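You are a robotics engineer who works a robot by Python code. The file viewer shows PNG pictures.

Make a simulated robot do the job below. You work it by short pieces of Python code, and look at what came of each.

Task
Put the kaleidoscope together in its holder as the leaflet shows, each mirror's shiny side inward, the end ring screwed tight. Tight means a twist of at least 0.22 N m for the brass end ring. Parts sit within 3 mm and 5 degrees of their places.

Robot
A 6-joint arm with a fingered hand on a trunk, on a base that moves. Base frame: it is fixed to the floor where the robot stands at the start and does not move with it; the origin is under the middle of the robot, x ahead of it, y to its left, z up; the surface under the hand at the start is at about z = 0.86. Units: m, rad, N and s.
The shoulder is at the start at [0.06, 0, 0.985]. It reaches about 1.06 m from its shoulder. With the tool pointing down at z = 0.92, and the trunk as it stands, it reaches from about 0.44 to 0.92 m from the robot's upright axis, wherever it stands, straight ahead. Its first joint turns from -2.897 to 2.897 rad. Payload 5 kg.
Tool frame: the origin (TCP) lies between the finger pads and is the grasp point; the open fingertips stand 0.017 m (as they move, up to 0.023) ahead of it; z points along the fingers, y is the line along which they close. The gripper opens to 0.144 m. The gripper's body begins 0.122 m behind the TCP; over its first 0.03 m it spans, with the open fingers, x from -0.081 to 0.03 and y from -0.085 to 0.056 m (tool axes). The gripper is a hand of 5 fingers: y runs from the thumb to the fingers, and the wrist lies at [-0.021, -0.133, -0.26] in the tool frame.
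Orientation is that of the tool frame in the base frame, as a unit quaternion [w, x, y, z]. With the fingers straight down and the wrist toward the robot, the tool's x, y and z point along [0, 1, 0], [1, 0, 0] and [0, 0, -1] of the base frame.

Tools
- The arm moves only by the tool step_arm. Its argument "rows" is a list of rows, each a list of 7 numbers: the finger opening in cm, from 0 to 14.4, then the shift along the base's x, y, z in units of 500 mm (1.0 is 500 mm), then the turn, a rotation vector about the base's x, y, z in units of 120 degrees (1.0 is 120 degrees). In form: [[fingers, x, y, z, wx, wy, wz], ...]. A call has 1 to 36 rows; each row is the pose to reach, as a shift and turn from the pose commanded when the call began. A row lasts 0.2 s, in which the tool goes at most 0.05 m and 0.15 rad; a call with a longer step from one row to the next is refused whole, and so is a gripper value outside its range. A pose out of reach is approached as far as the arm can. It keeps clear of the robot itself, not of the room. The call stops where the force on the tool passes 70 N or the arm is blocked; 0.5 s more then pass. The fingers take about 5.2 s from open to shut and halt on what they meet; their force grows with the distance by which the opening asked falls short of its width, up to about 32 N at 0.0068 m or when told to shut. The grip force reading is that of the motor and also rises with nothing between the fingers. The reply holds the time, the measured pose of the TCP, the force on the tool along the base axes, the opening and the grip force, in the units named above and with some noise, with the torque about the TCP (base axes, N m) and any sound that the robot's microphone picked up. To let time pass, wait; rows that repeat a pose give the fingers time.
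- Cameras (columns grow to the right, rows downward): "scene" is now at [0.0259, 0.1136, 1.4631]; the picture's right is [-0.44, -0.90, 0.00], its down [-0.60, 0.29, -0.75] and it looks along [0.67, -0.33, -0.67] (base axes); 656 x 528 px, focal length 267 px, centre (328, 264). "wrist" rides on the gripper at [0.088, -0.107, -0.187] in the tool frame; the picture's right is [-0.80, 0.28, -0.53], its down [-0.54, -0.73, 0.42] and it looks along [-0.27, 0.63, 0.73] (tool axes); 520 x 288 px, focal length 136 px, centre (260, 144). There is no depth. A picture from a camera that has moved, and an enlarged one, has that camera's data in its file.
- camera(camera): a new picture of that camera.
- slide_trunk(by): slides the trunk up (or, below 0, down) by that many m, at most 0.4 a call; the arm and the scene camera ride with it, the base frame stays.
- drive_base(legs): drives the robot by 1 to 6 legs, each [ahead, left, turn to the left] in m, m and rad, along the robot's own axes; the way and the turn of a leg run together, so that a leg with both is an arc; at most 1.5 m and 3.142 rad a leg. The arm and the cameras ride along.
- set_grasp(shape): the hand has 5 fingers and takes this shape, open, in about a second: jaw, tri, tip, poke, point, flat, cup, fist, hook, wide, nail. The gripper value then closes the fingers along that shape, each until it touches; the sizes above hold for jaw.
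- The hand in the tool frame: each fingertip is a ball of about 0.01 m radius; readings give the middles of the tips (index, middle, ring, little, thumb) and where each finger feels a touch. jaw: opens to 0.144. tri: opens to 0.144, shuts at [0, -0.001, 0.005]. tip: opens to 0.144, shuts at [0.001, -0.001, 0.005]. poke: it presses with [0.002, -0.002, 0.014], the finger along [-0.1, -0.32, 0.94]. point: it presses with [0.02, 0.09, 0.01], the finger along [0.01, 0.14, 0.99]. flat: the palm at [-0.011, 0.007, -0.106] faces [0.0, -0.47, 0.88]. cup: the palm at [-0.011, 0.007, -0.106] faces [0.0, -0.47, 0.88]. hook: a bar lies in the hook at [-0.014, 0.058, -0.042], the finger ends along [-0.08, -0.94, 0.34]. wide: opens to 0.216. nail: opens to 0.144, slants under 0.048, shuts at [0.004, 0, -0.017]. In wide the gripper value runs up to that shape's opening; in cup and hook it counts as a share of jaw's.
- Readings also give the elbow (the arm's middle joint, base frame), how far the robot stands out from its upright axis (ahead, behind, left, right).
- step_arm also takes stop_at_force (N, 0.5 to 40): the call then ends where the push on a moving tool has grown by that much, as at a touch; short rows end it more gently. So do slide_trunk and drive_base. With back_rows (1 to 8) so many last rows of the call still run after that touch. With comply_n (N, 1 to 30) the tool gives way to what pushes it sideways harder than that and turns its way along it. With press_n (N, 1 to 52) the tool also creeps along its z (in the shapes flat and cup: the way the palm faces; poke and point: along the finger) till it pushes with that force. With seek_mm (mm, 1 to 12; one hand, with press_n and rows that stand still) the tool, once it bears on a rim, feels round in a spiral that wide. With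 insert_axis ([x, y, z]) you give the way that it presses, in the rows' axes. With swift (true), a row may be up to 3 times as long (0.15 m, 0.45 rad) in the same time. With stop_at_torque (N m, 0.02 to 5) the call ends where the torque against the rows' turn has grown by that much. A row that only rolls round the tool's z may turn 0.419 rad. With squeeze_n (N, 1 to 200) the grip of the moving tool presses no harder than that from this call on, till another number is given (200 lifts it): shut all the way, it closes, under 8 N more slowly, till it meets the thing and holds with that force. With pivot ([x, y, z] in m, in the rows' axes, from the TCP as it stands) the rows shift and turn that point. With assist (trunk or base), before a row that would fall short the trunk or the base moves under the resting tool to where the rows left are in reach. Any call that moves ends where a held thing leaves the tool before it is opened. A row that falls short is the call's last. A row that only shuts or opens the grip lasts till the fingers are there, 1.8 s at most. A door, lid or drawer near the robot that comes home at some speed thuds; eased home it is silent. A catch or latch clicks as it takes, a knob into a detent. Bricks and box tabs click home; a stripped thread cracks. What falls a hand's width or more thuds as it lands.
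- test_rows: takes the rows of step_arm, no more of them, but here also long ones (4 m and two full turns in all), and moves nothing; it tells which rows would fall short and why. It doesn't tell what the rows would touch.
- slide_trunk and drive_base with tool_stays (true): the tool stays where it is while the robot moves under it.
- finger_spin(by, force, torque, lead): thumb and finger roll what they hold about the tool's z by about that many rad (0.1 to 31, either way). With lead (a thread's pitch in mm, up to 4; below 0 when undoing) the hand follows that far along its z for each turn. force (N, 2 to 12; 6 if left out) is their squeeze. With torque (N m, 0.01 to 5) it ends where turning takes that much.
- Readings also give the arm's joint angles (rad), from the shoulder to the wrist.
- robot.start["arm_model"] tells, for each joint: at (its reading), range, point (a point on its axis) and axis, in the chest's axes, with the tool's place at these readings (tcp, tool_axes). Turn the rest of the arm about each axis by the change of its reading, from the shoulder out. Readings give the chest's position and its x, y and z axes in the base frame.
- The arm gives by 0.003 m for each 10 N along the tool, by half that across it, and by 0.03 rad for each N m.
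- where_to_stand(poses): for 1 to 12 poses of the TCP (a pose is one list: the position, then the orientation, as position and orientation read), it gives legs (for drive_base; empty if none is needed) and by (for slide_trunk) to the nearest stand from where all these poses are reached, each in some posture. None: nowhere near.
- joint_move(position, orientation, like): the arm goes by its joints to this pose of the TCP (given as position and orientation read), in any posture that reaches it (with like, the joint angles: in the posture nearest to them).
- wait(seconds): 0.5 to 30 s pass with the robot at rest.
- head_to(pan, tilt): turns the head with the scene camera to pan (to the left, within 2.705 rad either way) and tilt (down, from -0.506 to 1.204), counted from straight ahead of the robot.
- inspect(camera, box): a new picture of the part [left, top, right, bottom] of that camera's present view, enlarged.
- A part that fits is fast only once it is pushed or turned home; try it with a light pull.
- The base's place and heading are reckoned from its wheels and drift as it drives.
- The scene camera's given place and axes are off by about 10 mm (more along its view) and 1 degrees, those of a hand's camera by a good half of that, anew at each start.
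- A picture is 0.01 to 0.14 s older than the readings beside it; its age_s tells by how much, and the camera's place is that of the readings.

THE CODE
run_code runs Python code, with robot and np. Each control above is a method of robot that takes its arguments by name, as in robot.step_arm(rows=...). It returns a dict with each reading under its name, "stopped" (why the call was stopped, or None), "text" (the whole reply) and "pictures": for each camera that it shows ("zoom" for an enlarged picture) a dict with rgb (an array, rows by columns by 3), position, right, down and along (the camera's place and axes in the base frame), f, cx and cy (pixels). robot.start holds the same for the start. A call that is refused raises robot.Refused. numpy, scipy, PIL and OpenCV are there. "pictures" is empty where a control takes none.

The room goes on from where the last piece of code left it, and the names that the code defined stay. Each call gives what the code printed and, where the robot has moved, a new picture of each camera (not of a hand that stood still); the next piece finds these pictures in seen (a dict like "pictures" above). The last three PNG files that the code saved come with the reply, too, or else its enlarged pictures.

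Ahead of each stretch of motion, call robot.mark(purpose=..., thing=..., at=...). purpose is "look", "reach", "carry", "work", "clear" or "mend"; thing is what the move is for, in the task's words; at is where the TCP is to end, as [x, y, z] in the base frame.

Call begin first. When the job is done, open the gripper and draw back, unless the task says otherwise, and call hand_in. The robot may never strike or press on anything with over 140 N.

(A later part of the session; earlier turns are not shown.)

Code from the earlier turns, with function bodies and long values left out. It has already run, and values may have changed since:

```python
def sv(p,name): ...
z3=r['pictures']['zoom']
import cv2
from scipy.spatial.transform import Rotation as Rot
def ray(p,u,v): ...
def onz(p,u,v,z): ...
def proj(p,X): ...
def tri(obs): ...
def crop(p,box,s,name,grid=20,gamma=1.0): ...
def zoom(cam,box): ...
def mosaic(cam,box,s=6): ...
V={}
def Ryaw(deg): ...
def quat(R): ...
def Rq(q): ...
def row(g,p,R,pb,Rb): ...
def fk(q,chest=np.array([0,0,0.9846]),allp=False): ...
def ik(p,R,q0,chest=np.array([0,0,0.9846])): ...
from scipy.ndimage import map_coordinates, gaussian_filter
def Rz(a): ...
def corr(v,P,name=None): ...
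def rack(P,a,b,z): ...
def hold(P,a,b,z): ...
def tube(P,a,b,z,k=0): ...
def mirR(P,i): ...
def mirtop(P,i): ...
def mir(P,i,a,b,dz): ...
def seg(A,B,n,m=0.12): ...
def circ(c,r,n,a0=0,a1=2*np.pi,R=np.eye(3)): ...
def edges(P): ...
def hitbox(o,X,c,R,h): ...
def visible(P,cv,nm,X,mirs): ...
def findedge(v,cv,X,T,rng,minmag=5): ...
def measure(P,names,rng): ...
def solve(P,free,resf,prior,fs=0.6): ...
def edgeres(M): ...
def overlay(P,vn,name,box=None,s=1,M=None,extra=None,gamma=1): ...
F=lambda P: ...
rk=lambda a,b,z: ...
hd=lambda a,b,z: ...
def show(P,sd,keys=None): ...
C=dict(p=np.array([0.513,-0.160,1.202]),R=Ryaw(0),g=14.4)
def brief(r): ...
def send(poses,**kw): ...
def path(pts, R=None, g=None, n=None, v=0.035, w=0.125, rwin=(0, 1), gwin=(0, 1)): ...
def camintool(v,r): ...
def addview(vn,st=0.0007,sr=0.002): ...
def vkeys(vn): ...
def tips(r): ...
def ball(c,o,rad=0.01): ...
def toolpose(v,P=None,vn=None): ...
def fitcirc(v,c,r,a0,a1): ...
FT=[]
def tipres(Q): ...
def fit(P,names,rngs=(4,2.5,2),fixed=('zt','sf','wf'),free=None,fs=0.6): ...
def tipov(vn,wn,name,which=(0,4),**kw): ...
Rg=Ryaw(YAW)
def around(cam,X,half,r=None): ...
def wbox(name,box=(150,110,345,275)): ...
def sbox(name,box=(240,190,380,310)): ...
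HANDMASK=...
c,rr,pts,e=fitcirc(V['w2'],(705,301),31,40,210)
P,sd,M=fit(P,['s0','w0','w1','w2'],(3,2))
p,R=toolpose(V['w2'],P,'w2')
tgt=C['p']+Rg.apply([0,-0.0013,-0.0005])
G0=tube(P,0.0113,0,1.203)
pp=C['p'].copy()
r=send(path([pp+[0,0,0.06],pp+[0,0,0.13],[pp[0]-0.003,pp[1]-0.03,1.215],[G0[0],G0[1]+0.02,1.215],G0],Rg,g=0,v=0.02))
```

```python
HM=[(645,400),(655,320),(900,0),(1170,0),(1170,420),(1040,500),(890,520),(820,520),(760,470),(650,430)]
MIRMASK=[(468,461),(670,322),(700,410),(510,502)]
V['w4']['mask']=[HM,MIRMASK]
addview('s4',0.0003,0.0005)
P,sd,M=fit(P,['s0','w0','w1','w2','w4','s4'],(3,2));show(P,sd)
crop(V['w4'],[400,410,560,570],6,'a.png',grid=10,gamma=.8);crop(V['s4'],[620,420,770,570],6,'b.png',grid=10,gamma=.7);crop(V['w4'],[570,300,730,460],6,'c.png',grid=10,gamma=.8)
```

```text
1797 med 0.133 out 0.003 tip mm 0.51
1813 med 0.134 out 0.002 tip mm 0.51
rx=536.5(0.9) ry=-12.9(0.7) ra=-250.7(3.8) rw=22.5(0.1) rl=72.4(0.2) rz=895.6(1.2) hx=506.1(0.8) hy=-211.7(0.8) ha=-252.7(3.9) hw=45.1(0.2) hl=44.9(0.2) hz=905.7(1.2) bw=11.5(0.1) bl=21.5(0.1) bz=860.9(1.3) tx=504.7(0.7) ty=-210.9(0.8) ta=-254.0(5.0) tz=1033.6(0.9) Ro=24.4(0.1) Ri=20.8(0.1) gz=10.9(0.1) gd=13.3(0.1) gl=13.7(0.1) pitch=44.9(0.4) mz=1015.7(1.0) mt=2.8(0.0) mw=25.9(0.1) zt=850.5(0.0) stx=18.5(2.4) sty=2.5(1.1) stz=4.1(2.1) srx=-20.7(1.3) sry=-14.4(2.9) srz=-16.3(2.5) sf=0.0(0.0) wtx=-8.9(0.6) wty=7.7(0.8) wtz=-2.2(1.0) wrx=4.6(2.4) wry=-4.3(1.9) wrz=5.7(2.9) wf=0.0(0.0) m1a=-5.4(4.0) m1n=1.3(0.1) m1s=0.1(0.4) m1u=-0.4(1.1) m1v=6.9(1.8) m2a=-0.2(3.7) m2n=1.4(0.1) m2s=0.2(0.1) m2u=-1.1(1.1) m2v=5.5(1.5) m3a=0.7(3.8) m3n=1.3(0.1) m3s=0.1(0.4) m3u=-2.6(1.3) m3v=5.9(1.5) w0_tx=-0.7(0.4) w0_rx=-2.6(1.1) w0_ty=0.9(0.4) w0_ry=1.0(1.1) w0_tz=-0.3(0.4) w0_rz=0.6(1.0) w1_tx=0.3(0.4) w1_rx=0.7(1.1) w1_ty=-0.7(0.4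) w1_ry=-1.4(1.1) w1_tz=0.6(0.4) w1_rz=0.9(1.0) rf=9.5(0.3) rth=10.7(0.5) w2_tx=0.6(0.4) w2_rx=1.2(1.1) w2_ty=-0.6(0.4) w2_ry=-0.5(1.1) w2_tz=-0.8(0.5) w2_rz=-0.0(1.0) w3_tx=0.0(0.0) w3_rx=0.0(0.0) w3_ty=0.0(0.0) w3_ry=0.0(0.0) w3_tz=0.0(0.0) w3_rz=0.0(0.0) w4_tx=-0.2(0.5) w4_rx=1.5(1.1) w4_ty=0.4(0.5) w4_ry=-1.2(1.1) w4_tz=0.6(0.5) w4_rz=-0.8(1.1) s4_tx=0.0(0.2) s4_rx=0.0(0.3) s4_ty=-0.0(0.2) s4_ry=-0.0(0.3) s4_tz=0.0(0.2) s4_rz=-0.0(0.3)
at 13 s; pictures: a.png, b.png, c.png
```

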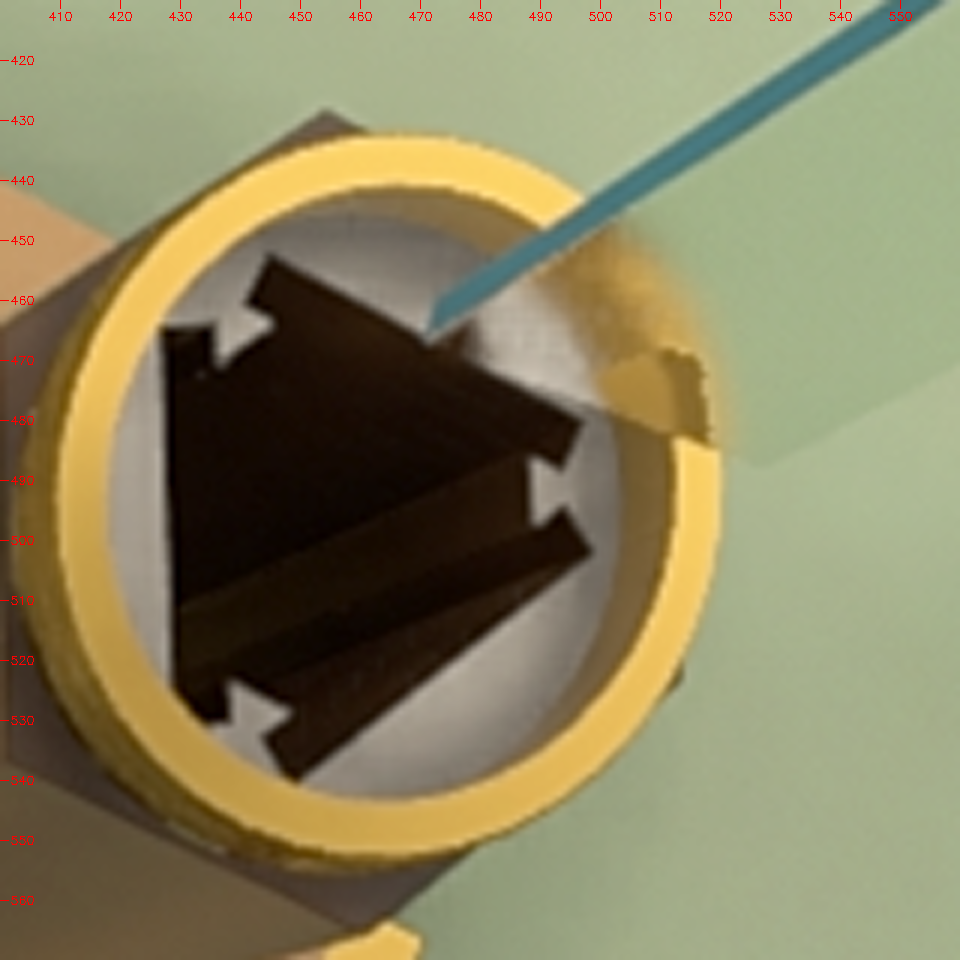

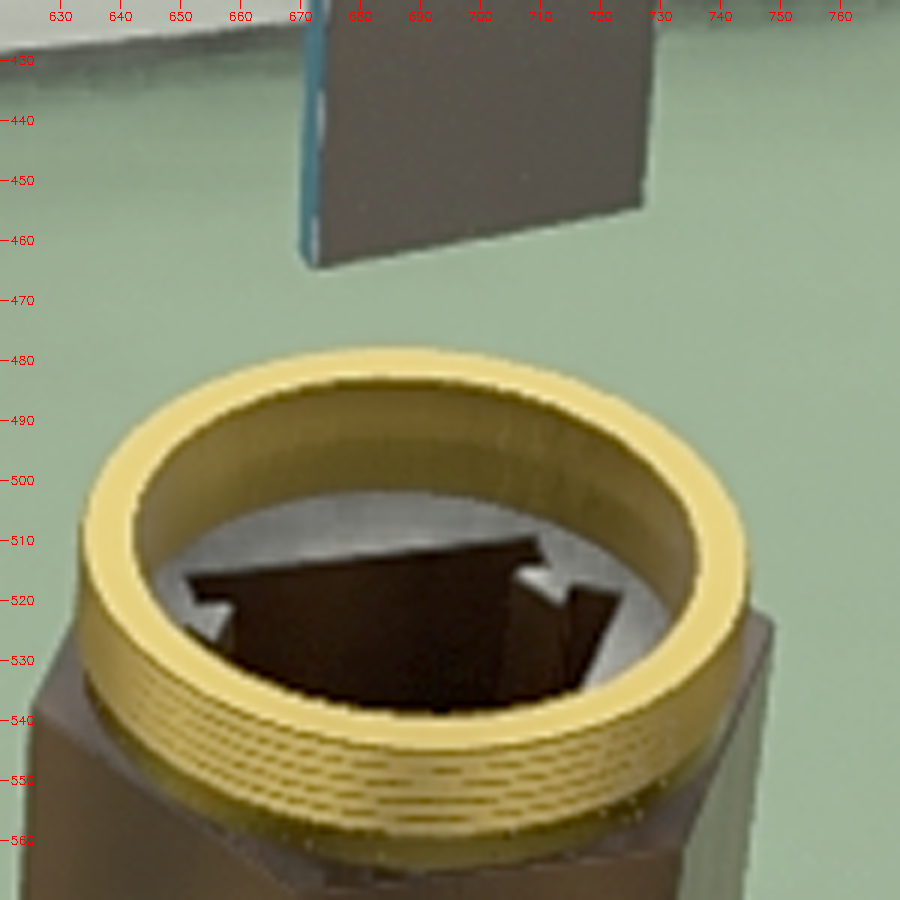

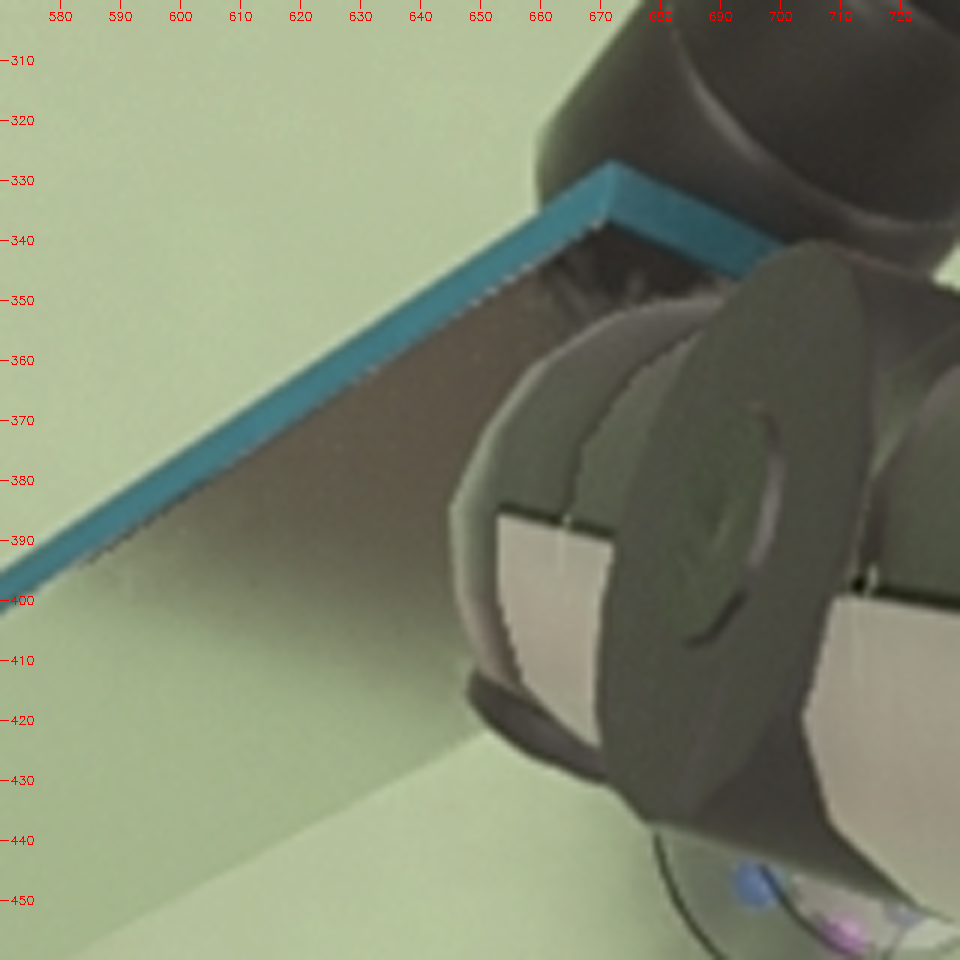

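```python
cw=corr(V['w4'],P,'w4');zi=P['tz']-P['gz']
def intube(X,k=0): return Rz(P['ta']+k*2*np.pi/3).T@(X-tube(P,0,0,P['tz']-P['gz']))
for u,k in [((445,452.3),0),((441,460.5),0),((446,464),0),((497,480.3),0),((493.5,488.3),0),((488,485.5),0),((498.5,501.8),-1),((494,494.5),-1),((449.5,540.5),-1),((444,533),-1),((426.8,464.3),1),((435.5,464.3),1)]:
    print(k,1000*intube(onz(cw,*u,zi),k))
HK=['Hx','Hy','Hz','Hu','Hv','Hw']
def Hpt(Q,b,a,d): return np.array([Q['Hx'],Q['Hy'],Q['Hz']])+Rot.from_rotvec([Q['Hu'],Q['Hv'],Q['Hw']]).apply([b*Q['mw']/2,a*Q['mt']/2,d*Q['HL']])
def Hw_(Q,wn,b,a,d): p,R=toolpose(V[wn],Q,wn);return p+R@Hpt(Q,b,a,d)
WE=[((1,1,0.08),(1,1,1),30),((1,-1,0.02),(1,-1,1),30),((-1,-1,0.45),(-1,-1,0.98),20),((1,-1,1),(-1,-1,1),16),((1,1,0),(0.3,1,0),6),((1,-1,0),(0.5,-1,0),5),((1,1,1),(1,-1,1),2)]
SE=[((1,1,0.2),(1,1,1),30),((-1,-1,0.3),(-1,-1,1),30),((1,-1,1),(-1,-1,1),16)]
def fitheld(H,wn,pts,eds,free,pri={},rngs=(2.5,1.5),minmag=3):
    Q=dict(P);Q.update(H)
    pr=lambda Q:np.concatenate([proj(corr(V[vn],Q,vn),Hw_(Q,wn,*c))-np.array(u) for vn,c,u in pts]) if pts else np.zeros(0)
    if pts: Q,sd,res=solve(Q,free,pr,pri,fs=0);print('pts',res.round(1))
    for rng in rngs:
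        L=[]
        for vn,EE in eds:
            for A,B,n in EE:
                X,T=seg(Hw_(Q,wn,*A),Hw_(Q,wn,*B),n,0.35 if n==2 else 0.06);q,nn,ok=findedge(V[vn]|{'mask':V[vn].get('hmask',[])},corr(V[vn],Q,vn),X,T,rng,minmag);L.append((vn,A,B,n,q,nn,ok))
        def er(Q): return np.concatenate([(((proj(corr(V[vn],Q,vn),seg(Hw_(Q,wn,*A),Hw_(Q,wn,*B),n,0.35 if n==2 else 0.06)[0])-q)*nn).sum(1))[ok] for vn,A,B,n,q,nn,ok in L])
        Q,sd,res=solve(Q,free,lambda Q:2*er(Q),pri,fs=1.2);print(len(res),np.median(abs(res))/2)
    show(Q,sd,free);return {k:Q[k] for k in HK+['HL']}
def report(H,wn,k):
    Q=dict(P);Q.update(H)
    print('top',1000*intube(Hw_(Q,wn,0,0,0),k),'bottom',1000*intube(Hw_(Q,wn,0,0,1),k),'ends',1000*intube(Hw_(Q,wn,1,0,1),k),1000*intube(Hw_(Q,wn,-1,0,1),k),'bottom in tool',1000*Hpt(Q,0,0,1))
H=dict(Hx=0.0005,Hy=-0.0005,Hz=-0.003,Hu=0,Hv=0,Hw=0,HL=0.15)
H=fitheld(H,'w4',[('w4',(1,1,0),(672,326.7)),('w4',(1,-1,0),(671,336.3)),('w4',(1,1,1),(472.8,459.5)),('w4',(1,-1,1),(470.8,466)),('w4',(-1,-1,1),(526.5,488)),('s4',(1,-1,1),(672.3,465)),('s4',(-1,-1,1),(727,454.5)),('s4',(1,1,1),(669.8,461.5))],[('w4',WE),('s4',SE)],HK+['HL'],{'Hz':(-0.003,0.003)})
report(H,'w4',0)
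H2=fitheld(H,'w4',[],[('w4',WE)],HK,{'Hz':(H['Hz'],0.0005)});report(H2,'w4',0)
# tube axis from the hexagon's corners
c0=corr(V['s0'],P,'s0')
print('hex top',[1000*intube(onz(cw,*u,P['tz']-0.013)) for u in [(454,428.3),(460,565)]])
for nm,us,uw in [('low1',(765,845),(437/1.3,100+525/1.3)),('low2',(806,875),(436/1.3,100+604/1.3)),('low3',(863,868),(502/1.3,100+634/1.3))]:
    X,e=tri([(c0,*us),(cw,*uw)]);print(nm,1000*intube(X),e)
z3c=corr(z3,P)
for us,uw in [((240,164.5),(401,537)),((309.5,155.5),(460,565)),((327.3,115.5),(514,522))]:
    X,e=tri([(z3c,*us),(cw,*uw)]);print('up',1000*intube(X),e)
```

```text
0 [13.4542 13.4736  0.    ]
0 [ 9.5405 13.4634  0.    ]
0 [ 9.2108 10.772   0.    ]
0 [ 13.2684 -13.5195   0.    ]
0 [  9.4588 -13.5182   0.    ]
0 [  9.4244 -10.663    0.    ]
-1 [13.0628 13.6529  0.    ]
-1 [ 9.2959 13.6596  0.    ]
-1 [ 13.3021 -13.0702   0.    ]
-1 [  9.4008 -13.3941   0.    ]
1 [ 13.2173 -13.7946   0.    ]
1 [  9.3969 -13.5429   0.    ]
pts [ 0.3  0.4 -0.3 -0.4 -0.1  0.  -0.2  0.3  0.9 -0.  -0.6 -0.1  0.4  0.2 -0.5  0.1]
185 0.1057371169111891
184 0.10869087641831769
Hx=-0.6(0.1) Hy=0.6(0.2) Hz=-3.7(0.4) Hu=47.4(1.9) Hv=-5.2(1.3) Hw=-126.7(2.5) HL=148.9(0.4)
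top [ 11.674   -1.7521 184.0075] bottom [ 4.2807 -3.4664 35.3486] ends [ 2.6319  9.3562 35.2828] [  5.9295 -16.2889  35.4145] bottom in tool [ -1.8465  -6.3656 144.9495]
109 0.10936757510251827
108 0.10793712040988584
Hx=-0.6(0.2) Hy=0.5(0.3) Hz=-3.8(0.5) Hu=47.0(1.0) Hv=-5.4(1.0) Hw=-125.4(3.4)
top [ 11.5947  -1.7143 184.1133] bottom [ 4.257  -3.4431 35.4518] ends [ 2.6255  9.3816 35.3831] [  5.8884 -16.2678  35.5204] bottom in tool [ -1.8236  -6.3896 144.8464]
hex top [array([25.4147, 14.1627, -2.1416]), array([-24.2102, -14.1487,  -2.1416])]
low1 [   1.7972   28.4441 -118.2827] [0.0004, 0.0004]
low2 [ -24.6612   14.1032 -115.6259] [0.0002, 0.0002]
low3 [ -24.1461  -15.0045 -116.5488] [0.0002, 0.0002]
up [-24.904   14.4809  -0.3507] [0.0002, 0.0002]
up [-24.6856 -13.7516  -0.0845] [0.0002, 0.0002]
up [  1.0874 -28.9519  -1.4073] [0.0, 0.0]
at 13 s; pictures: none, as the robot has not moved
```

```python
GC=0.01137
def target(H,wn,k,h,flip=False,off=(0,0)):
    # commanded pose that puts the mirror's lower edge h above groove k, upright
    Q=dict(P);Q.update(H);p,R=toolpose(V[wn],P,wn)
    RH=Rot.from_rotvec([H['Hu'],H['Hv'],H['Hw']])
    Rd=Ryaw(np.degrees(P['ta'])+120*k+(180 if flip else 0))*RH.inv()
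    pd=tube(P,GC+off[0],off[1],P['tz']-P['gz']+h,k)-Rd.apply(Hpt(Q,0,0,1))
    c=V[wn]['C'];return c['p']+pd-p,Rd*Rot.from_matrix(R).inv()*c['R']
def mirmask(H,vn,wn,m=3):
    Q=dict(P);Q.update(H);U=np.array([proj(corr(V[vn],P,vn),Hw_(Q,wn,b,a,d)) for b in(-1,1) for a in(-1,1) for d in(0,1)])
    U=np.vstack([U+np.array(s)*m for s in[(1,0),(-1,0),(0,1),(0,-1)]]);return cv2.convexHull(U.astype(np.float32))[:,0].tolist()
def look(n,H,k,mirs,scene=True,WE_=WE,SE_=SE,skip=()):
    wn,sn=f'w{n}',f's{n}';wbox(wn,(100,110,345,275) if False else (150,110,345,275));V[wn]['mirs']=mirs;V[wn]['mask']=[HM,mirmask(H,wn,wn)];V[wn]['skip']=list(skip)
    addview(wn,0.001,0.003)
    Q,sd,M=fit(P,[wn],(4,2),free=vkeys(wn));P.update(Q);show(P,sd,vkeys(wn))
    eds=[(wn,WE_)]
    if scene: sbox(sn,(320,160,400,260));V[sn]['mirs']=mirs;eds.append((sn,SE_))
    H=fitheld(H,wn,[],eds,HK,{'Hz':(H['Hz'],0.0003)},rngs=(3.5,2,1.5));report(H,wn,k)
    Q=dict(P);Q.update(H);ex=[Hw_(Q,wn,b,a,d) for b in(-1,1) for a in(-1,1) for d in(0,1)]
    u=proj(corr(V[wn],P,wn),tube(P,0,0,P['tz']));overlay(P,wn,'a.png',box=(*(u-80),*(u+80)),s=5,extra=ex,gamma=.8)
    if scene: u=proj(corr(V[sn],P,sn),tube(P,0,0,P['tz']));overlay(P,sn,'b.png',box=(*(u-70),*(u+70)),s=5,extra=ex,gamma=.7)
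    return H
p,R=target(H,'w4',0,0.015)
robot.mark(purpose='carry',thing='first mirror',at=[*map(float,p)])
r=send(path([p],R,n=5));brief(r)
H=look(5,H,0,(1,2))
```

```text
{'stopped': None, 'time_s': 14.1, 'position': [0.5163, -0.2121, 1.1835], 'orientation': [0.017, 0.827, 0.562, 0.019], 'force': [0.2, -0.3, 0.2], 'torque': [-0.01, -0.01, -0.03], 'finger_gap': 0.0001, 'grip_force': 11.4}
197 med 0.131 out 0.015 tip mm 0.51
197 med 0.141 out 0.005 tip mm 0.51
w5_tx=0.7(0.3) w5_ty=0.4(0.3) w5_tz=-0.6(0.2) w5_rx=2.0(0.6) w5_ry=-0.9(0.6) w5_rz=-1.3(0.8)
185 0.19413715494250203
183 0.19049430659359182
184 0.19054947882220827
Hx=-0.6(0.1) Hy=0.7(0.1) Hz=-3.6(0.1) Hu=50.2(0.6) Hv=-4.7(0.7) Hw=-130.9(2.9)
top [ 11.236    0.5004 163.3188] bottom [11.3906  0.8124 14.4667] ends [11.2972 13.7403 14.4937] [ 11.4841 -12.1155  14.4397] bottom in tool [ -1.8115  -6.6957 145.017 ]
at 14 s; pictures: scene, wrist, a.png, b.png
```

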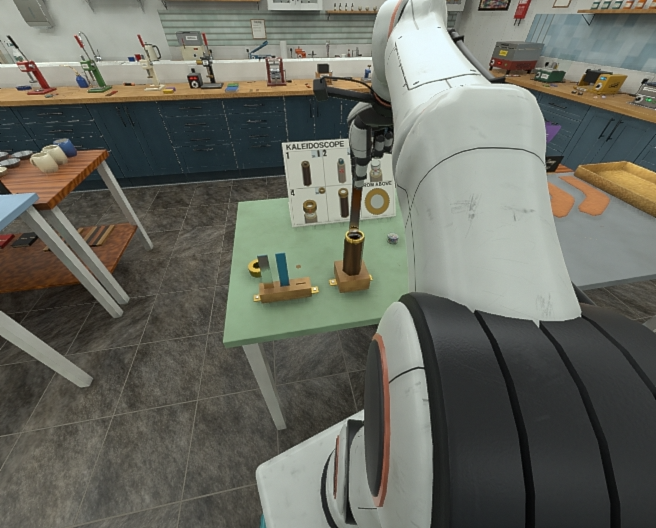

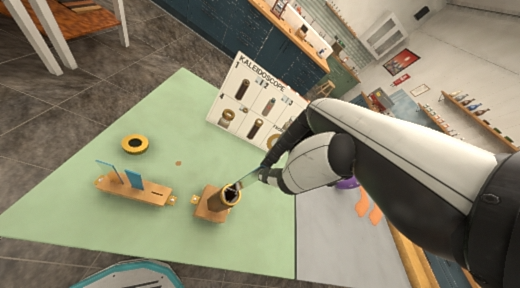

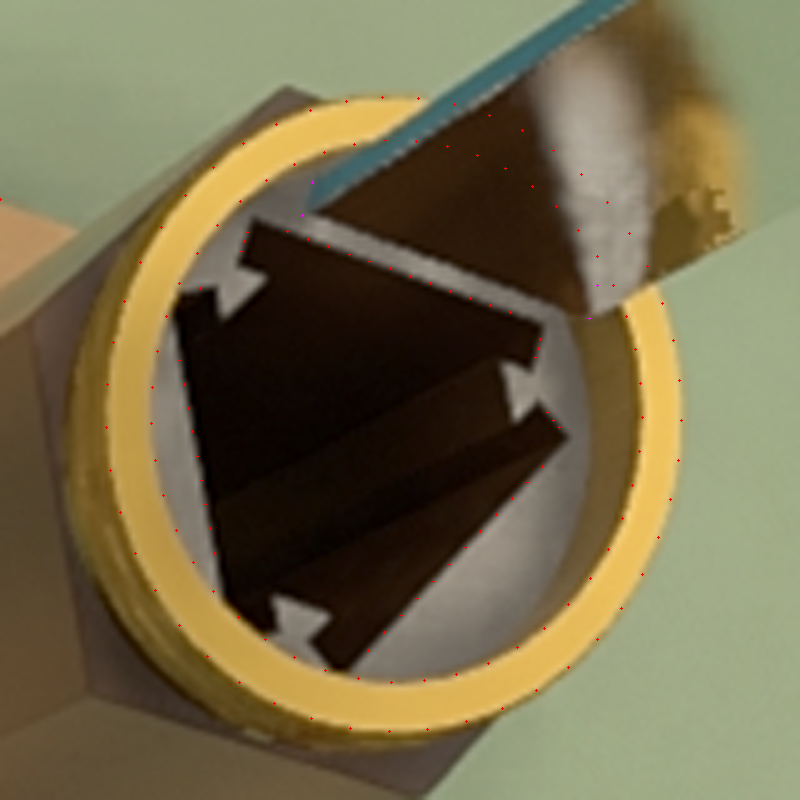

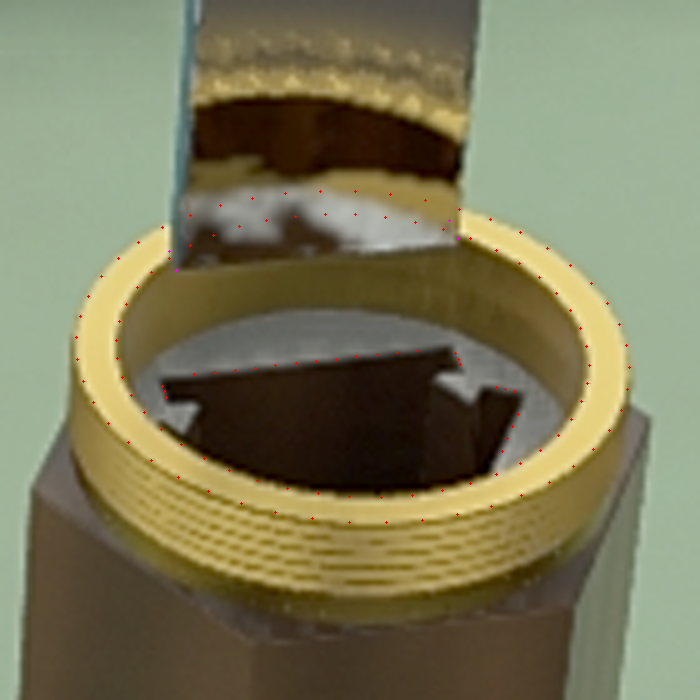

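```python
p,R=target(H,'w5',0,0.0025)
robot.mark(purpose='carry',thing='first mirror',at=[*map(float,p)])
r=send(path([p],R,n=3));brief(r)
H=look(6,H,0,(1,2))
```

```text
{'stopped': None, 'time_s': 15.0, 'position': [0.518, -0.2129, 1.1712], 'orientation': [0.019, 0.829, 0.558, 0.017], 'force': [0.3, 0.7, -0.5], 'torque': [-0.04, 0.0, -0.05], 'finger_gap': 0.0001, 'grip_force': 11.9}
179 med 0.13 out 0.017 tip mm 0.51
181 med 0.115 out 0.0 tip mm 0.51
w6_tx=-0.8(0.3) w6_ty=0.1(0.3) w6_tz=0.2(0.2) w6_rx=1.7(0.6) w6_ry=0.9(0.5) w6_rz=-1.1(0.8)
184 0.2202242741861103
182 0.21014007957926872
179 0.2081709244697699
Hx=-0.8(0.1) Hy=1.1(0.1) Hz=-3.1(0.1) Hu=52.3(0.6) Hv=-4.9(0.7) Hw=-134.1(3.1)
top [ 12.9406  -0.2186 150.3405] bottom [12.5636 -0.0049  1.4886] ends [12.5285 12.9233  1.5073] [ 12.5987 -12.9331   1.47  ] bottom in tool [ -2.0116  -6.6591 145.5548]
at 15 s; pictures: scene, wrist, a.png, b.png
```

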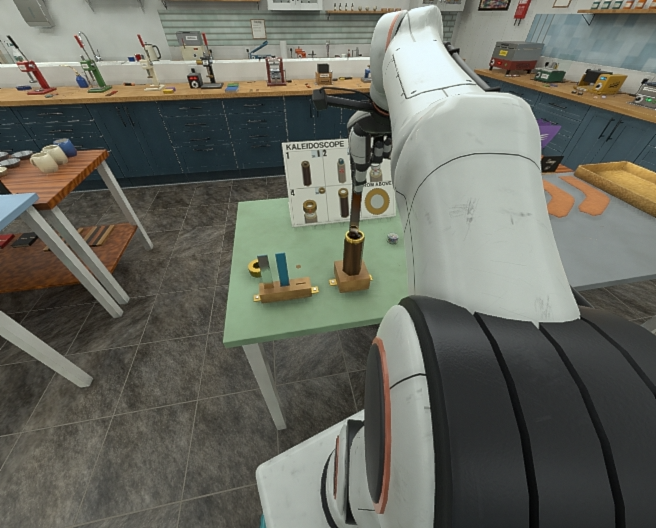

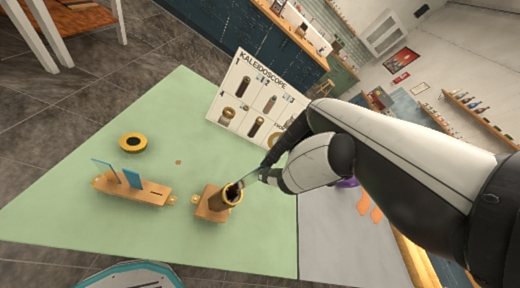

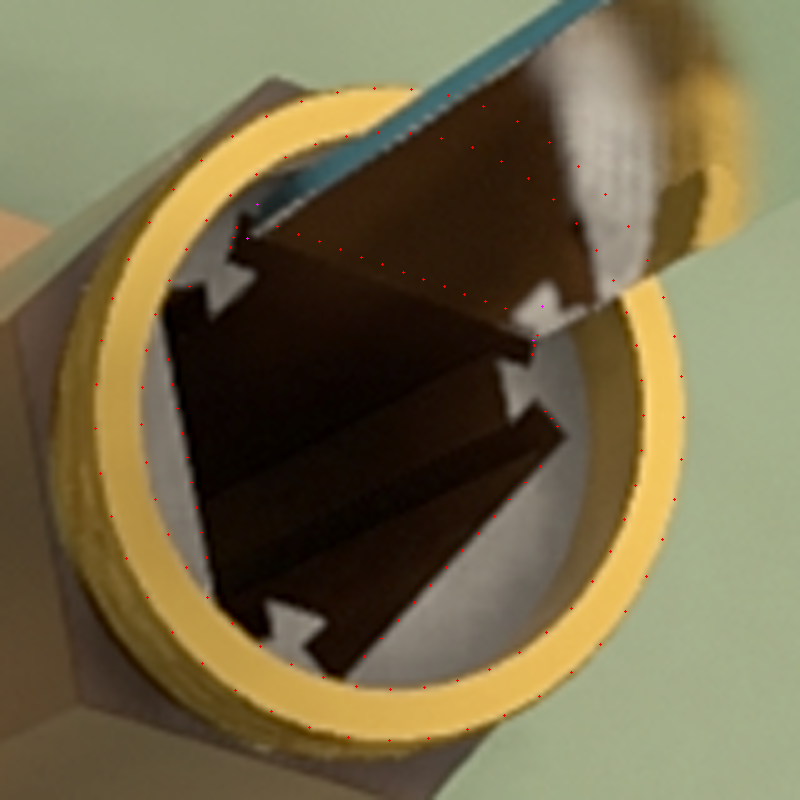

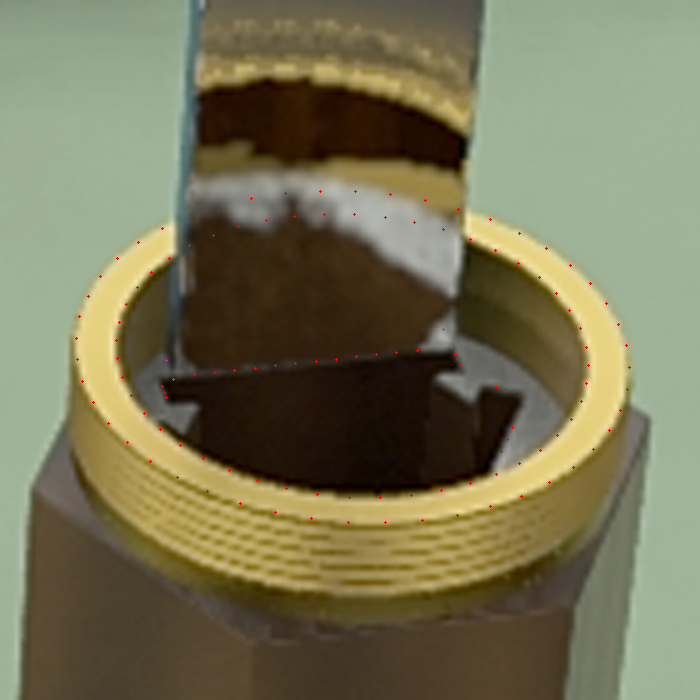

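```python
p=C['p']+Rz(P['ta'])@np.array([-0.0011,0,-0.0003])
r=send([(0,p,C['R'])]);brief(r)
H=look(7,H,0,(1,2))
```

```text
{'stopped': None, 'time_s': 15.5, 'position': [0.5158, -0.2124, 1.1713], 'orientation': [0.018, 0.829, 0.558, 0.017], 'force': [0.3, 0.7, -0.2], 'torque': [-0.02, -0.03, 0.02], 'finger_gap': 0.0001, 'grip_force': 11.7}
139 med 0.165 out 0.129 tip mm 0.51
180 med 0.103 out 0.0 tip mm 0.51
w7_tx=1.5(0.3) w7_ty=0.4(0.3) w7_tz=0.1(0.2) w7_rx=2.3(0.6) w7_ry=-0.4(0.6) w7_rz=-1.1(0.8)
185 0.2016268722974037
183 0.19615753971531336
183 0.19690165963905834
Hx=-0.8(0.1) Hy=1.0(0.1) Hz=-3.2(0.1) Hu=50.8(0.5) Hv=-5.3(0.7) Hw=-130.6(3.0)
top [ 10.8611  -0.5955 150.5137] bottom [11.1001 -0.5116  1.6614] ends [11.102  12.4166  1.6687] [ 11.0982 -13.4399   1.6541] bottom in tool [ -2.0794  -6.5047 145.48  ]
at 16 s; pictures: scene, wrist, a.png, b.png
```

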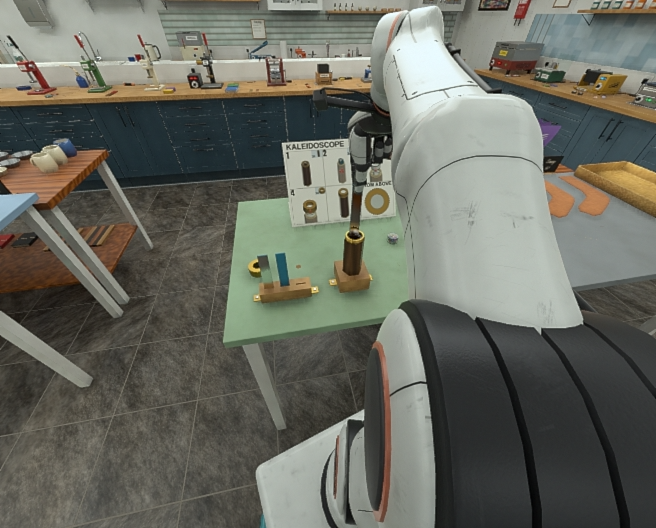

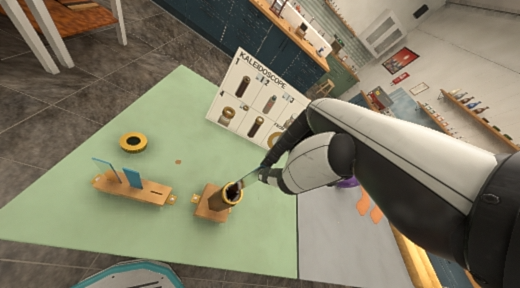

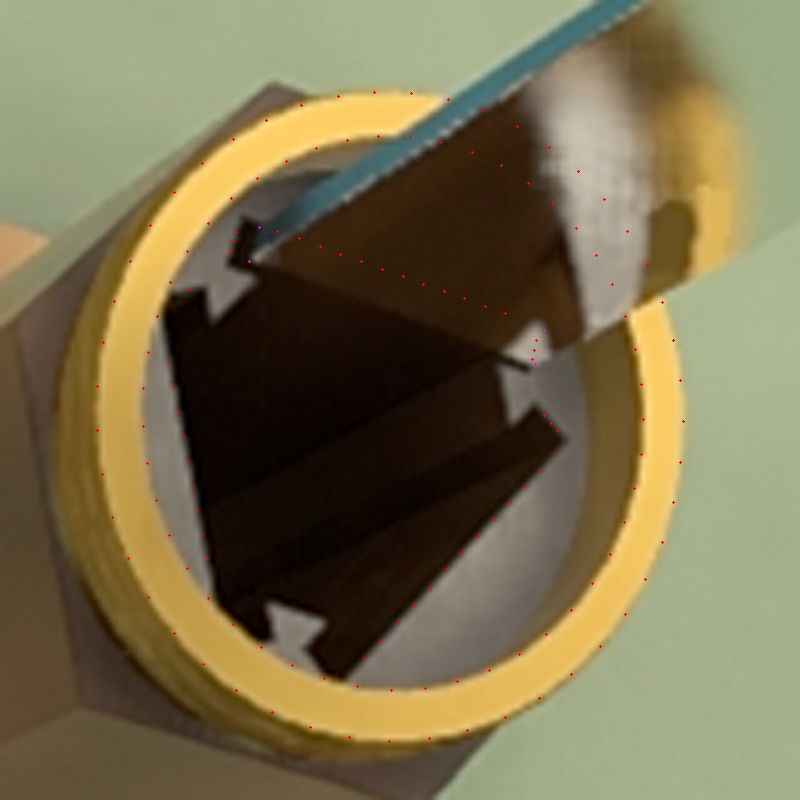

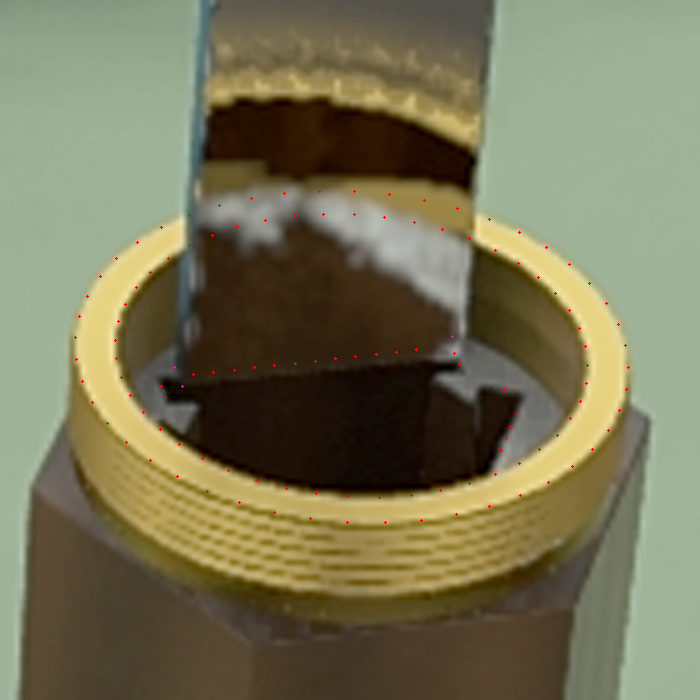

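```python
p=C['p']+Rz(P['ta'])@np.array([0.0001,0.0005,0])
robot.mark(purpose='carry',thing='first mirror',at=[*map(float,p-[0,0,0.118])])
r=send([(0,p-[0,0,d],C['R']) for d in (0.0003,0.0012,0.0024,0.004,0.006,0.008)],stop_at_force=2.5);print(r['text'])
WE2=[((1,1,0.08),(1,1,.9),30),((1,-1,0.02),(1,-1,.9),30),((-1,-1,0.45),(-1,-1,0.9),20),((1,1,0),(0.3,1,0),6),((1,-1,0),(0.5,-1,0),5)]
SE2=[((1,1,0.2),(1,1,.9),30),((-1,-1,0.3),(-1,-1,.9),30)]
H=look(8,H,0,(1,2),WE_=WE2,SE_=SE2)
```

```text
time_s: 17.0
position: [0.5157, -0.2128, 1.1621]
orientation: [0.018, 0.829, 0.558, 0.017]
force: [0.1, -0.7, -0.4]
torque: [-0.01, 0.0, -0.01]
finger_gap: 0.0001
grip_force: 12.3
shape: tip
fingertips: [[0.0026, 0.008, 0.0059], [-0.012, -0.002, -0.0826], [-0.0359, -0.0061, -0.0927], [-0.0532, -0.0082, -0.1001], [-0.0009, -0.01, 0.0044]]
touch: [[0.001, 0.0019, 0.0056], -, -, -, [0.0004, -0.0005, 0.004]]
joint angles: [0.522, -0.239, 0.0, 1.714, -0.199, 1.15, -0.476]
elbow: [0.0189, 0.023, 1.3388]
joints allow a turn about the tool's z of: [1.92, -1.745]
trunk travel left (down, up): [-0.394, 0.196]
robot x, y, heading: [-0.0022, -0.0007, 0.001]
stands out: [0.572, 0.319, 0.319, 0.319]
chest position: [-0.0009, 0.0001, 0.9846]
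chest axes: [[1.0, 0.0, -0.0003], [0.0, 1.0, 0.0], [0.0003, 0.0, 1.0]]
head pan, tilt: [-0.459, 0.728]
126 med 1.176 out 0.516 tip mm 0.51
105 med 0.47 out 0.267 tip mm 0.51
w8_tx=0.8(0.4) w8_ty=-1.0(0.5) w8_tz=0.4(0.4) w8_rx=-0.4(1.3) w8_ry=0.3(0.8) w8_rz=-1.3(0.9)
110 0.2046378784952893
104 0.19605157244680904
100 0.16140539176710855
Hx=-0.7(0.1) Hy=1.0(0.2) Hz=-3.2(0.3) Hu=58.5(2.7) Hv=1.4(2.1) Hw=-139.3(3.5)
top [ 10.6362  -2.2543 143.7836] bottom [ 9.5832 -1.8876 -5.0647] ends [ 9.4874 11.0403 -5.0322] [  9.6791 -14.8154  -5.0973] bottom in tool [ -1.136   -7.6714 145.413 ]
at 17 s; pictures: scene, wrist, a.png, b.png
```

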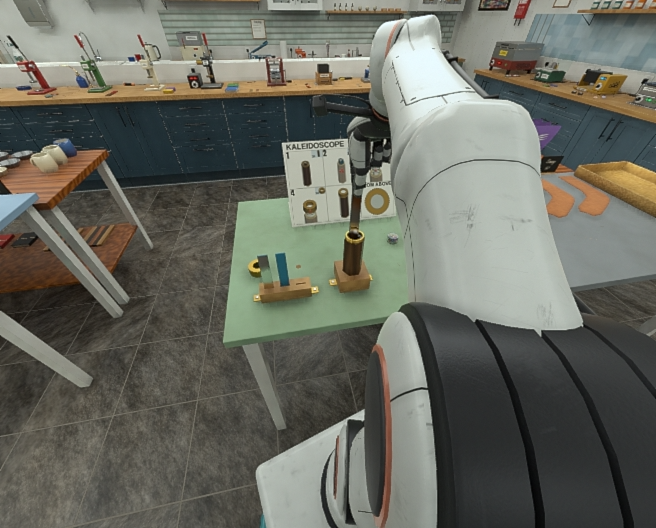

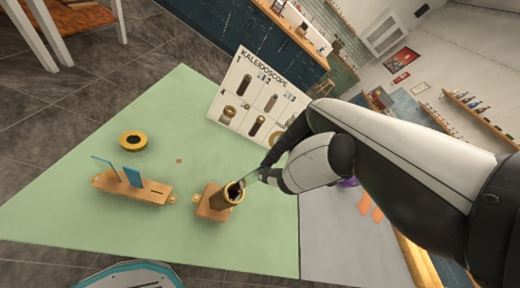

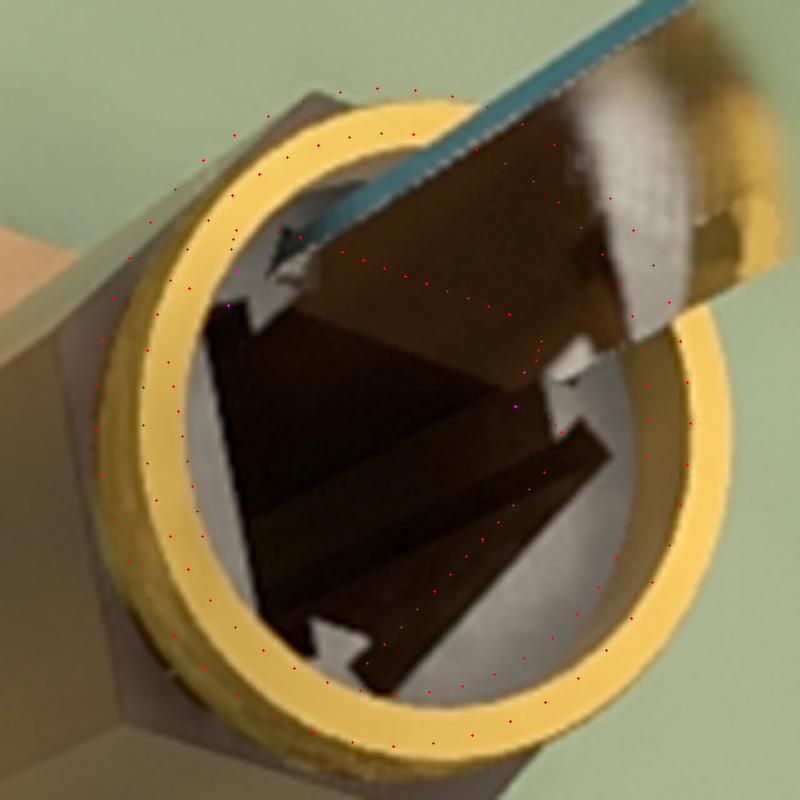

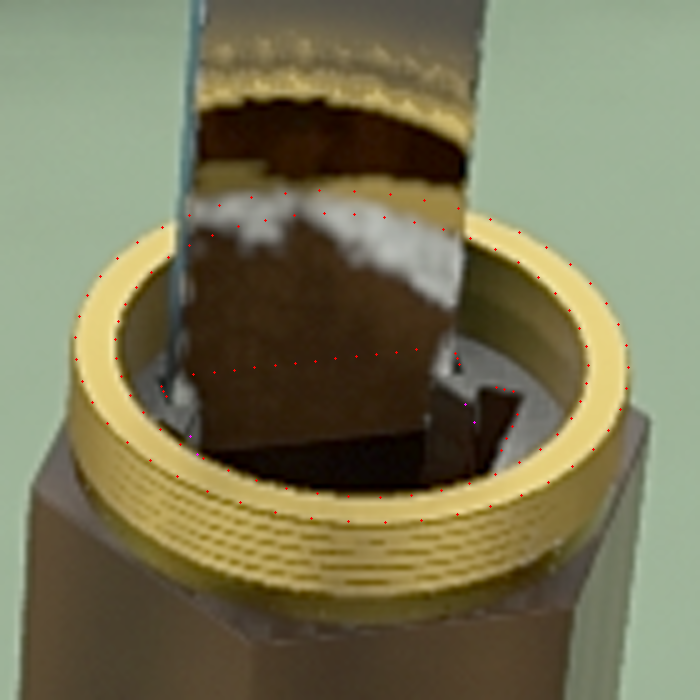

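```python
def coarse(vn,rng=14):
    v=V[vn];cv=corr(v,P,vn);g=gaussian_filter(v['rgb'].astype(np.float32),(1,1,0));gy,gx=np.gradient(g,axis=(0,1))
    U=[];N=[];XX=[]
    for nm,(X,T) in edges(P).items():
        if not nm.startswith(('rim','tab','m')) or any(nm.startswith(s) for s in v.get('skip',[])):continue
        vis=visible(P,cv,nm,X,v.get('mirs',(1,2,3)));u=proj(cv,X);t=proj(cv,X+1e-4*T)-u;t/=np.linalg.norm(t,axis=1)[:,None]
        vis&=(u>rng+2).all(1)&(u[:,0]<g.shape[1]-rng-2)&(u[:,1]<g.shape[0]-rng-2)
        for poly in v.get('mask',[]): vis&=np.array([cv2.pointPolygonTest(np.array(poly,np.float32),(float(x),float(y)),False)<0 for x,y in u])
        U.append(u[vis]);N.append(np.c_[-t[:,1],t[:,0]][vis]);XX.append(X[vis])
    U=np.vstack(U).astype(int);N=np.vstack(N);XX=np.vstack(XX);best=(0,0,0)
    for dx in range(-rng,rng+1):
        for dy in range(-rng,rng+1):
            s=np.minimum(np.linalg.norm(gx[U[:,1]+dy,U[:,0]+dx]*N[:,:1]+gy[U[:,1]+dy,U[:,0]+dx]*N[:,1:],axis=1),25).sum()
            if s>best[0]:best=(s,dx,dy)
    z=np.median((XX-cv['position'])@cv['along']);d=-(cv['right']*best[1]+cv['down']*best[2])*z/cv['f']
    for a,x in zip('xyz',d):P[vn+'_t'+a]+=x
def locate(vn):
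    addview(vn,0.0015,0.003);coarse(vn);Q,sd,M=fit(P,[vn],(4,2.5,2),free=vkeys(vn));P.update(Q);show(P,sd,vkeys(vn))
locate('w8')
for k in ['w0','w1','w2','w4']: addview(k,0.0012,0.002)
for k in ['w5','w6','w7','w8']: addview(k,0.0012,0.002)
Q,sd,M=fit(P,['s0','w0','w1','w2','w4','s4','w5','w6','w7','w8'],(2,));P.update(Q);show(P,sd,[k for k in P if '_' not in k])
for k in ['w2','w4','w5','w6','w7','w8']:
    p,R=toolpose(V[k],P,k);c=V[k]['C'];print(k,1000*(p-c['p']),1000*(Rot.from_matrix(R)*c['R'].inv()).as_rotvec(),1000*(np.array(V[k]['r']['position'])-c['p']),1000*(toolpose(V[k])[0]-c['p']))
H.update(Hu=.051,Hv=-.005,Hw=-.131)
H=fitheld(H,'w7',[],[('w7',WE),('s7',SE)],HK+['HL'],{});report(H,'w7',0)
H=fitheld(H,'w8',[],[('w8',WE2),('s8',SE2)],HK,{'Hz':(H['Hz'],0.0003)});report(H,'w8',0)
```

```text
178 med 0.131 out 0.0 tip mm 0.51
179 med 0.133 out 0.006 tip mm 0.51
179 med 0.133 out 0.006 tip mm 0.51
w8_tx=1.6(0.3) w8_ty=0.4(0.3) w8_tz=-0.2(0.2) w8_rx=4.6(0.6) w8_ry=-0.2(0.6) w8_rz=-0.3(0.8)
2550 med 0.124 out 0.002 tip mm 0.52
rx=536.4(1.0) ry=-12.6(0.8) ra=-255.5(3.9) rw=22.5(0.1) rl=72.5(0.3) rz=896.2(1.5) hx=505.0(0.7) hy=-211.3(0.8) ha=-258.0(4.0) hw=45.0(0.2) hl=44.9(0.2) hz=906.3(1.5) bw=11.6(0.1) bl=21.6(0.1) bz=861.5(1.7) tx=503.9(0.7) ty=-210.7(0.8) ta=-258.6(4.6) tz=1034.2(1.1) Ro=24.4(0.1) Ri=20.8(0.1) gz=10.9(0.1) gd=13.3(0.1) gl=13.7(0.1) pitch=44.9(0.4) mz=1016.4(1.1) mt=2.8(0.0) mw=25.9(0.1) zt=850.5(0.0) stx=15.5(2.5) sty=1.4(1.2) stz=3.0(2.5) srx=-22.2(1.2) sry=-10.3(3.0) srz=-13.0(2.6) sf=0.0(0.0) wtx=-9.0(0.6) wty=6.4(0.8) wtz=-2.6(1.1) wrx=0.2(2.3) wry=-4.0(1.9) wrz=9.9(2.9) wf=0.0(0.0) m1a=-5.3(4.0) m1n=1.5(0.1) m1s=0.1(0.4) m1u=-0.3(1.1) m1v=7.9(1.8) m2a=-0.4(3.7) m2n=1.6(0.1) m2s=0.1(0.1) m2u=-1.1(1.1) m2v=6.7(1.5) m3a=0.4(3.8) m3n=1.5(0.1) m3s=0.1(0.4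) m3u=-2.7(1.3) m3v=6.9(1.5) rf=9.5(0.3) rth=11.1(0.5)
w2 [ 0.3117 -0.8932 -0.5215] [ 2.4092  0.2432 -2.5299] [0.144  1.0246 0.4389] [-0.3363 -0.257   0.1925]
w4 [-1.061  -1.548   0.3387] [-3.5393  3.4857 -1.8197] [1.0826 0.0192 1.    ] [-0.534  -1.8359 -0.4355]
w5 [-1.1645 -1.0309 -0.1978] [-2.8498  0.0729  0.9648] [ 0.1487 -0.2759  0.6744] [-1.3891 -1.2945  0.4086]
w6 [-0.0561 -1.3751 -0.6998] [-1.195  -0.0739  0.6305] [ 1.8445 -0.5531  0.3417] [ 1.5823 -1.3453 -0.8204]
w7 [-0.9687 -1.4823 -0.3039] [-2.3238 -2.2868  0.9433] [ 0.7092 -0.3295  0.7417] [-1.8702 -1.8657 -0.3367]
w8 [-0.9516 -1.1343 -0.1838] [-2.0239 -0.3803  0.7707] [ 0.3868 -1.1883 -0.4583] [-1.9717 -1.9569  0.3599]
184 0.16900784347610542
182 0.17300502452417457
Hx=-0.1(0.1) Hy=0.4(0.2) Hz=-4.3(0.3) Hu=49.3(1.6) Hv=-6.1(1.1) Hw=-124.2(2.9) HL=149.7(0.3)
top [ 10.7526  -0.3485 151.2095] bottom [11.1978 -0.598   1.5171] ends [11.2219 12.3353  1.4956] [ 11.1737 -13.5312   1.5386] bottom in tool [ -1.48    -6.8777 145.2418]
150 0.14788277069955638
150 0.1486184651775293
Hx=-0.2(0.1) Hy=0.6(0.2) Hz=-4.0(0.2) Hu=51.2(1.9) Hv=-4.2(1.3) Hw=-129.3(3.1)
top [ 10.9919   0.3958 143.065 ] bottom [10.8824  0.3968 -6.6282] ends [10.8427 13.33   -6.6281] [ 10.922  -12.5364  -6.6283] bottom in tool [ -1.3086  -6.9748 145.5031]
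at 17 s; pictures: none, as the robot has not moved
```

```python
p=C['p']+Rz(P['ta'])@np.array([0.0003,-0.0003,-0.111])
robot.mark(purpose='carry',thing='first mirror',at=[*map(float,p)])
r=send(path([p],n=12),stop_at_force=4);print(r['text'])
wbox('w9',(215,130,320,220));sv(V['w9'],'a.png')
```

```text
time_s: 21.9
position: [0.5161, -0.2115, 1.052]
orientation: [0.017, 0.829, 0.558, 0.016]
force: [-0.3, 0.4, 0.2]
torque: [0.01, 0.01, -0.01]
finger_gap: 0.0001
grip_force: 12.4
shape: tip
fingertips: [[0.0026, 0.008, 0.0059], [-0.012, -0.002, -0.0826], [-0.0359, -0.0061, -0.0927], [-0.0532, -0.0082, -0.1001], [-0.0008, -0.0091, 0.004]]
touch: [[0.0011, 0.002, 0.0057], -, -, -, [-0.0002, -0.0008, 0.0059]]
joint angles: [0.52, -0.253, 0.0, 1.997, -0.075, 0.833, -0.424]
elbow: [0.0156, 0.0256, 1.3382]
joints allow a turn about the tool's z of: [2.443, -1.92]
trunk travel left (down, up): [-0.394, 0.196]
robot x, y, heading: [-0.0022, -0.0007, 0.001]
stands out: [0.573, 0.319, 0.319, 0.319]
chest position: [-0.0009, 0.0001, 0.9846]
chest axes: [[1.0, 0.0, -0.0003], [0.0, 1.0, 0.0], [0.0003, 0.0, 1.0]]
head pan, tilt: [-0.459, 0.728]
at 22 s; pictures: scene, wrist, a.png
```

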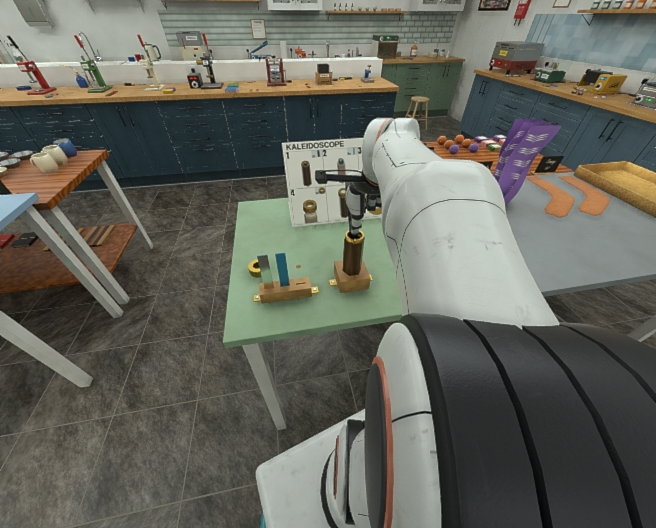

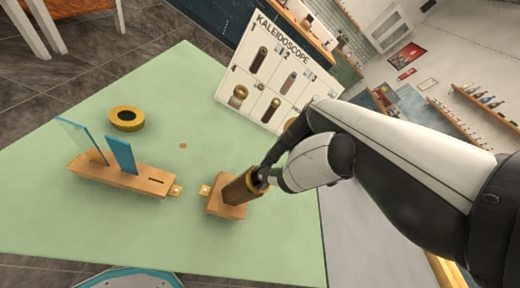

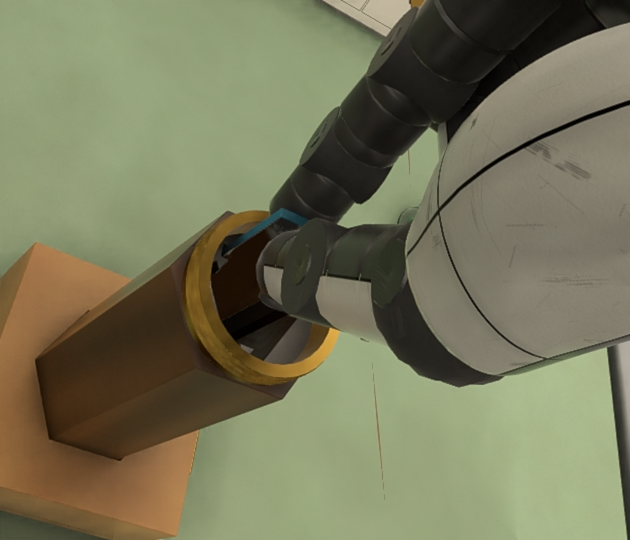

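```python
robot.mark(purpose='clear',thing='first mirror',at=[*map(float,C['p'])])
r=send([(1.6,C['p'],C['R'])]);print(r['text'])
wbox('w10',(215,130,320,220));crop(V['w10'],[150,170,400,420],3,'a.png',gamma=.7);sbox('s10',(330,205,380,255));crop(V['s10'],[0,0,300,300],2.5,'b.png',gamma=.7)
```

```text
time_s: 23.4
position: [0.5163, -0.2116, 1.0524]
orientation: [0.018, 0.829, 0.558, 0.017]
force: [-0.8, 0.0, -0.2]
mean force: [-0.25, -0.26, -0.19]
torque: [0.02, 0.0, 0.0]
finger_gap: 0.0156
grip_force: 0.1
shape: tip
fingertips: [[0.0017, 0.0178, 0.0052], [-0.012, -0.0028, -0.0708], [-0.0352, -0.0097, -0.0812], [-0.0512, -0.0121, -0.089], [-0.0001, -0.0197, 0.0037]]
joint angles: [0.52, -0.255, 0.0, 1.997, -0.073, 0.831, -0.424]
elbow: [0.0156, 0.0256, 1.3382]
joints allow a turn about the tool's z of: [2.443, -1.92]
trunk travel left (down, up): [-0.394, 0.196]
robot x, y, heading: [-0.0022, -0.0007, 0.001]
stands out: [0.572, 0.319, 0.319, 0.319]
chest position: [-0.0009, 0.0001, 0.9846]
chest axes: [[1.0, 0.0, -0.0003], [0.0, 1.0, 0.0], [0.0003, 0.0, 1.0]]
head pan, tilt: [-0.459, 0.728]
at 23 s; pictures: scene, wrist, a.png, b.png
```

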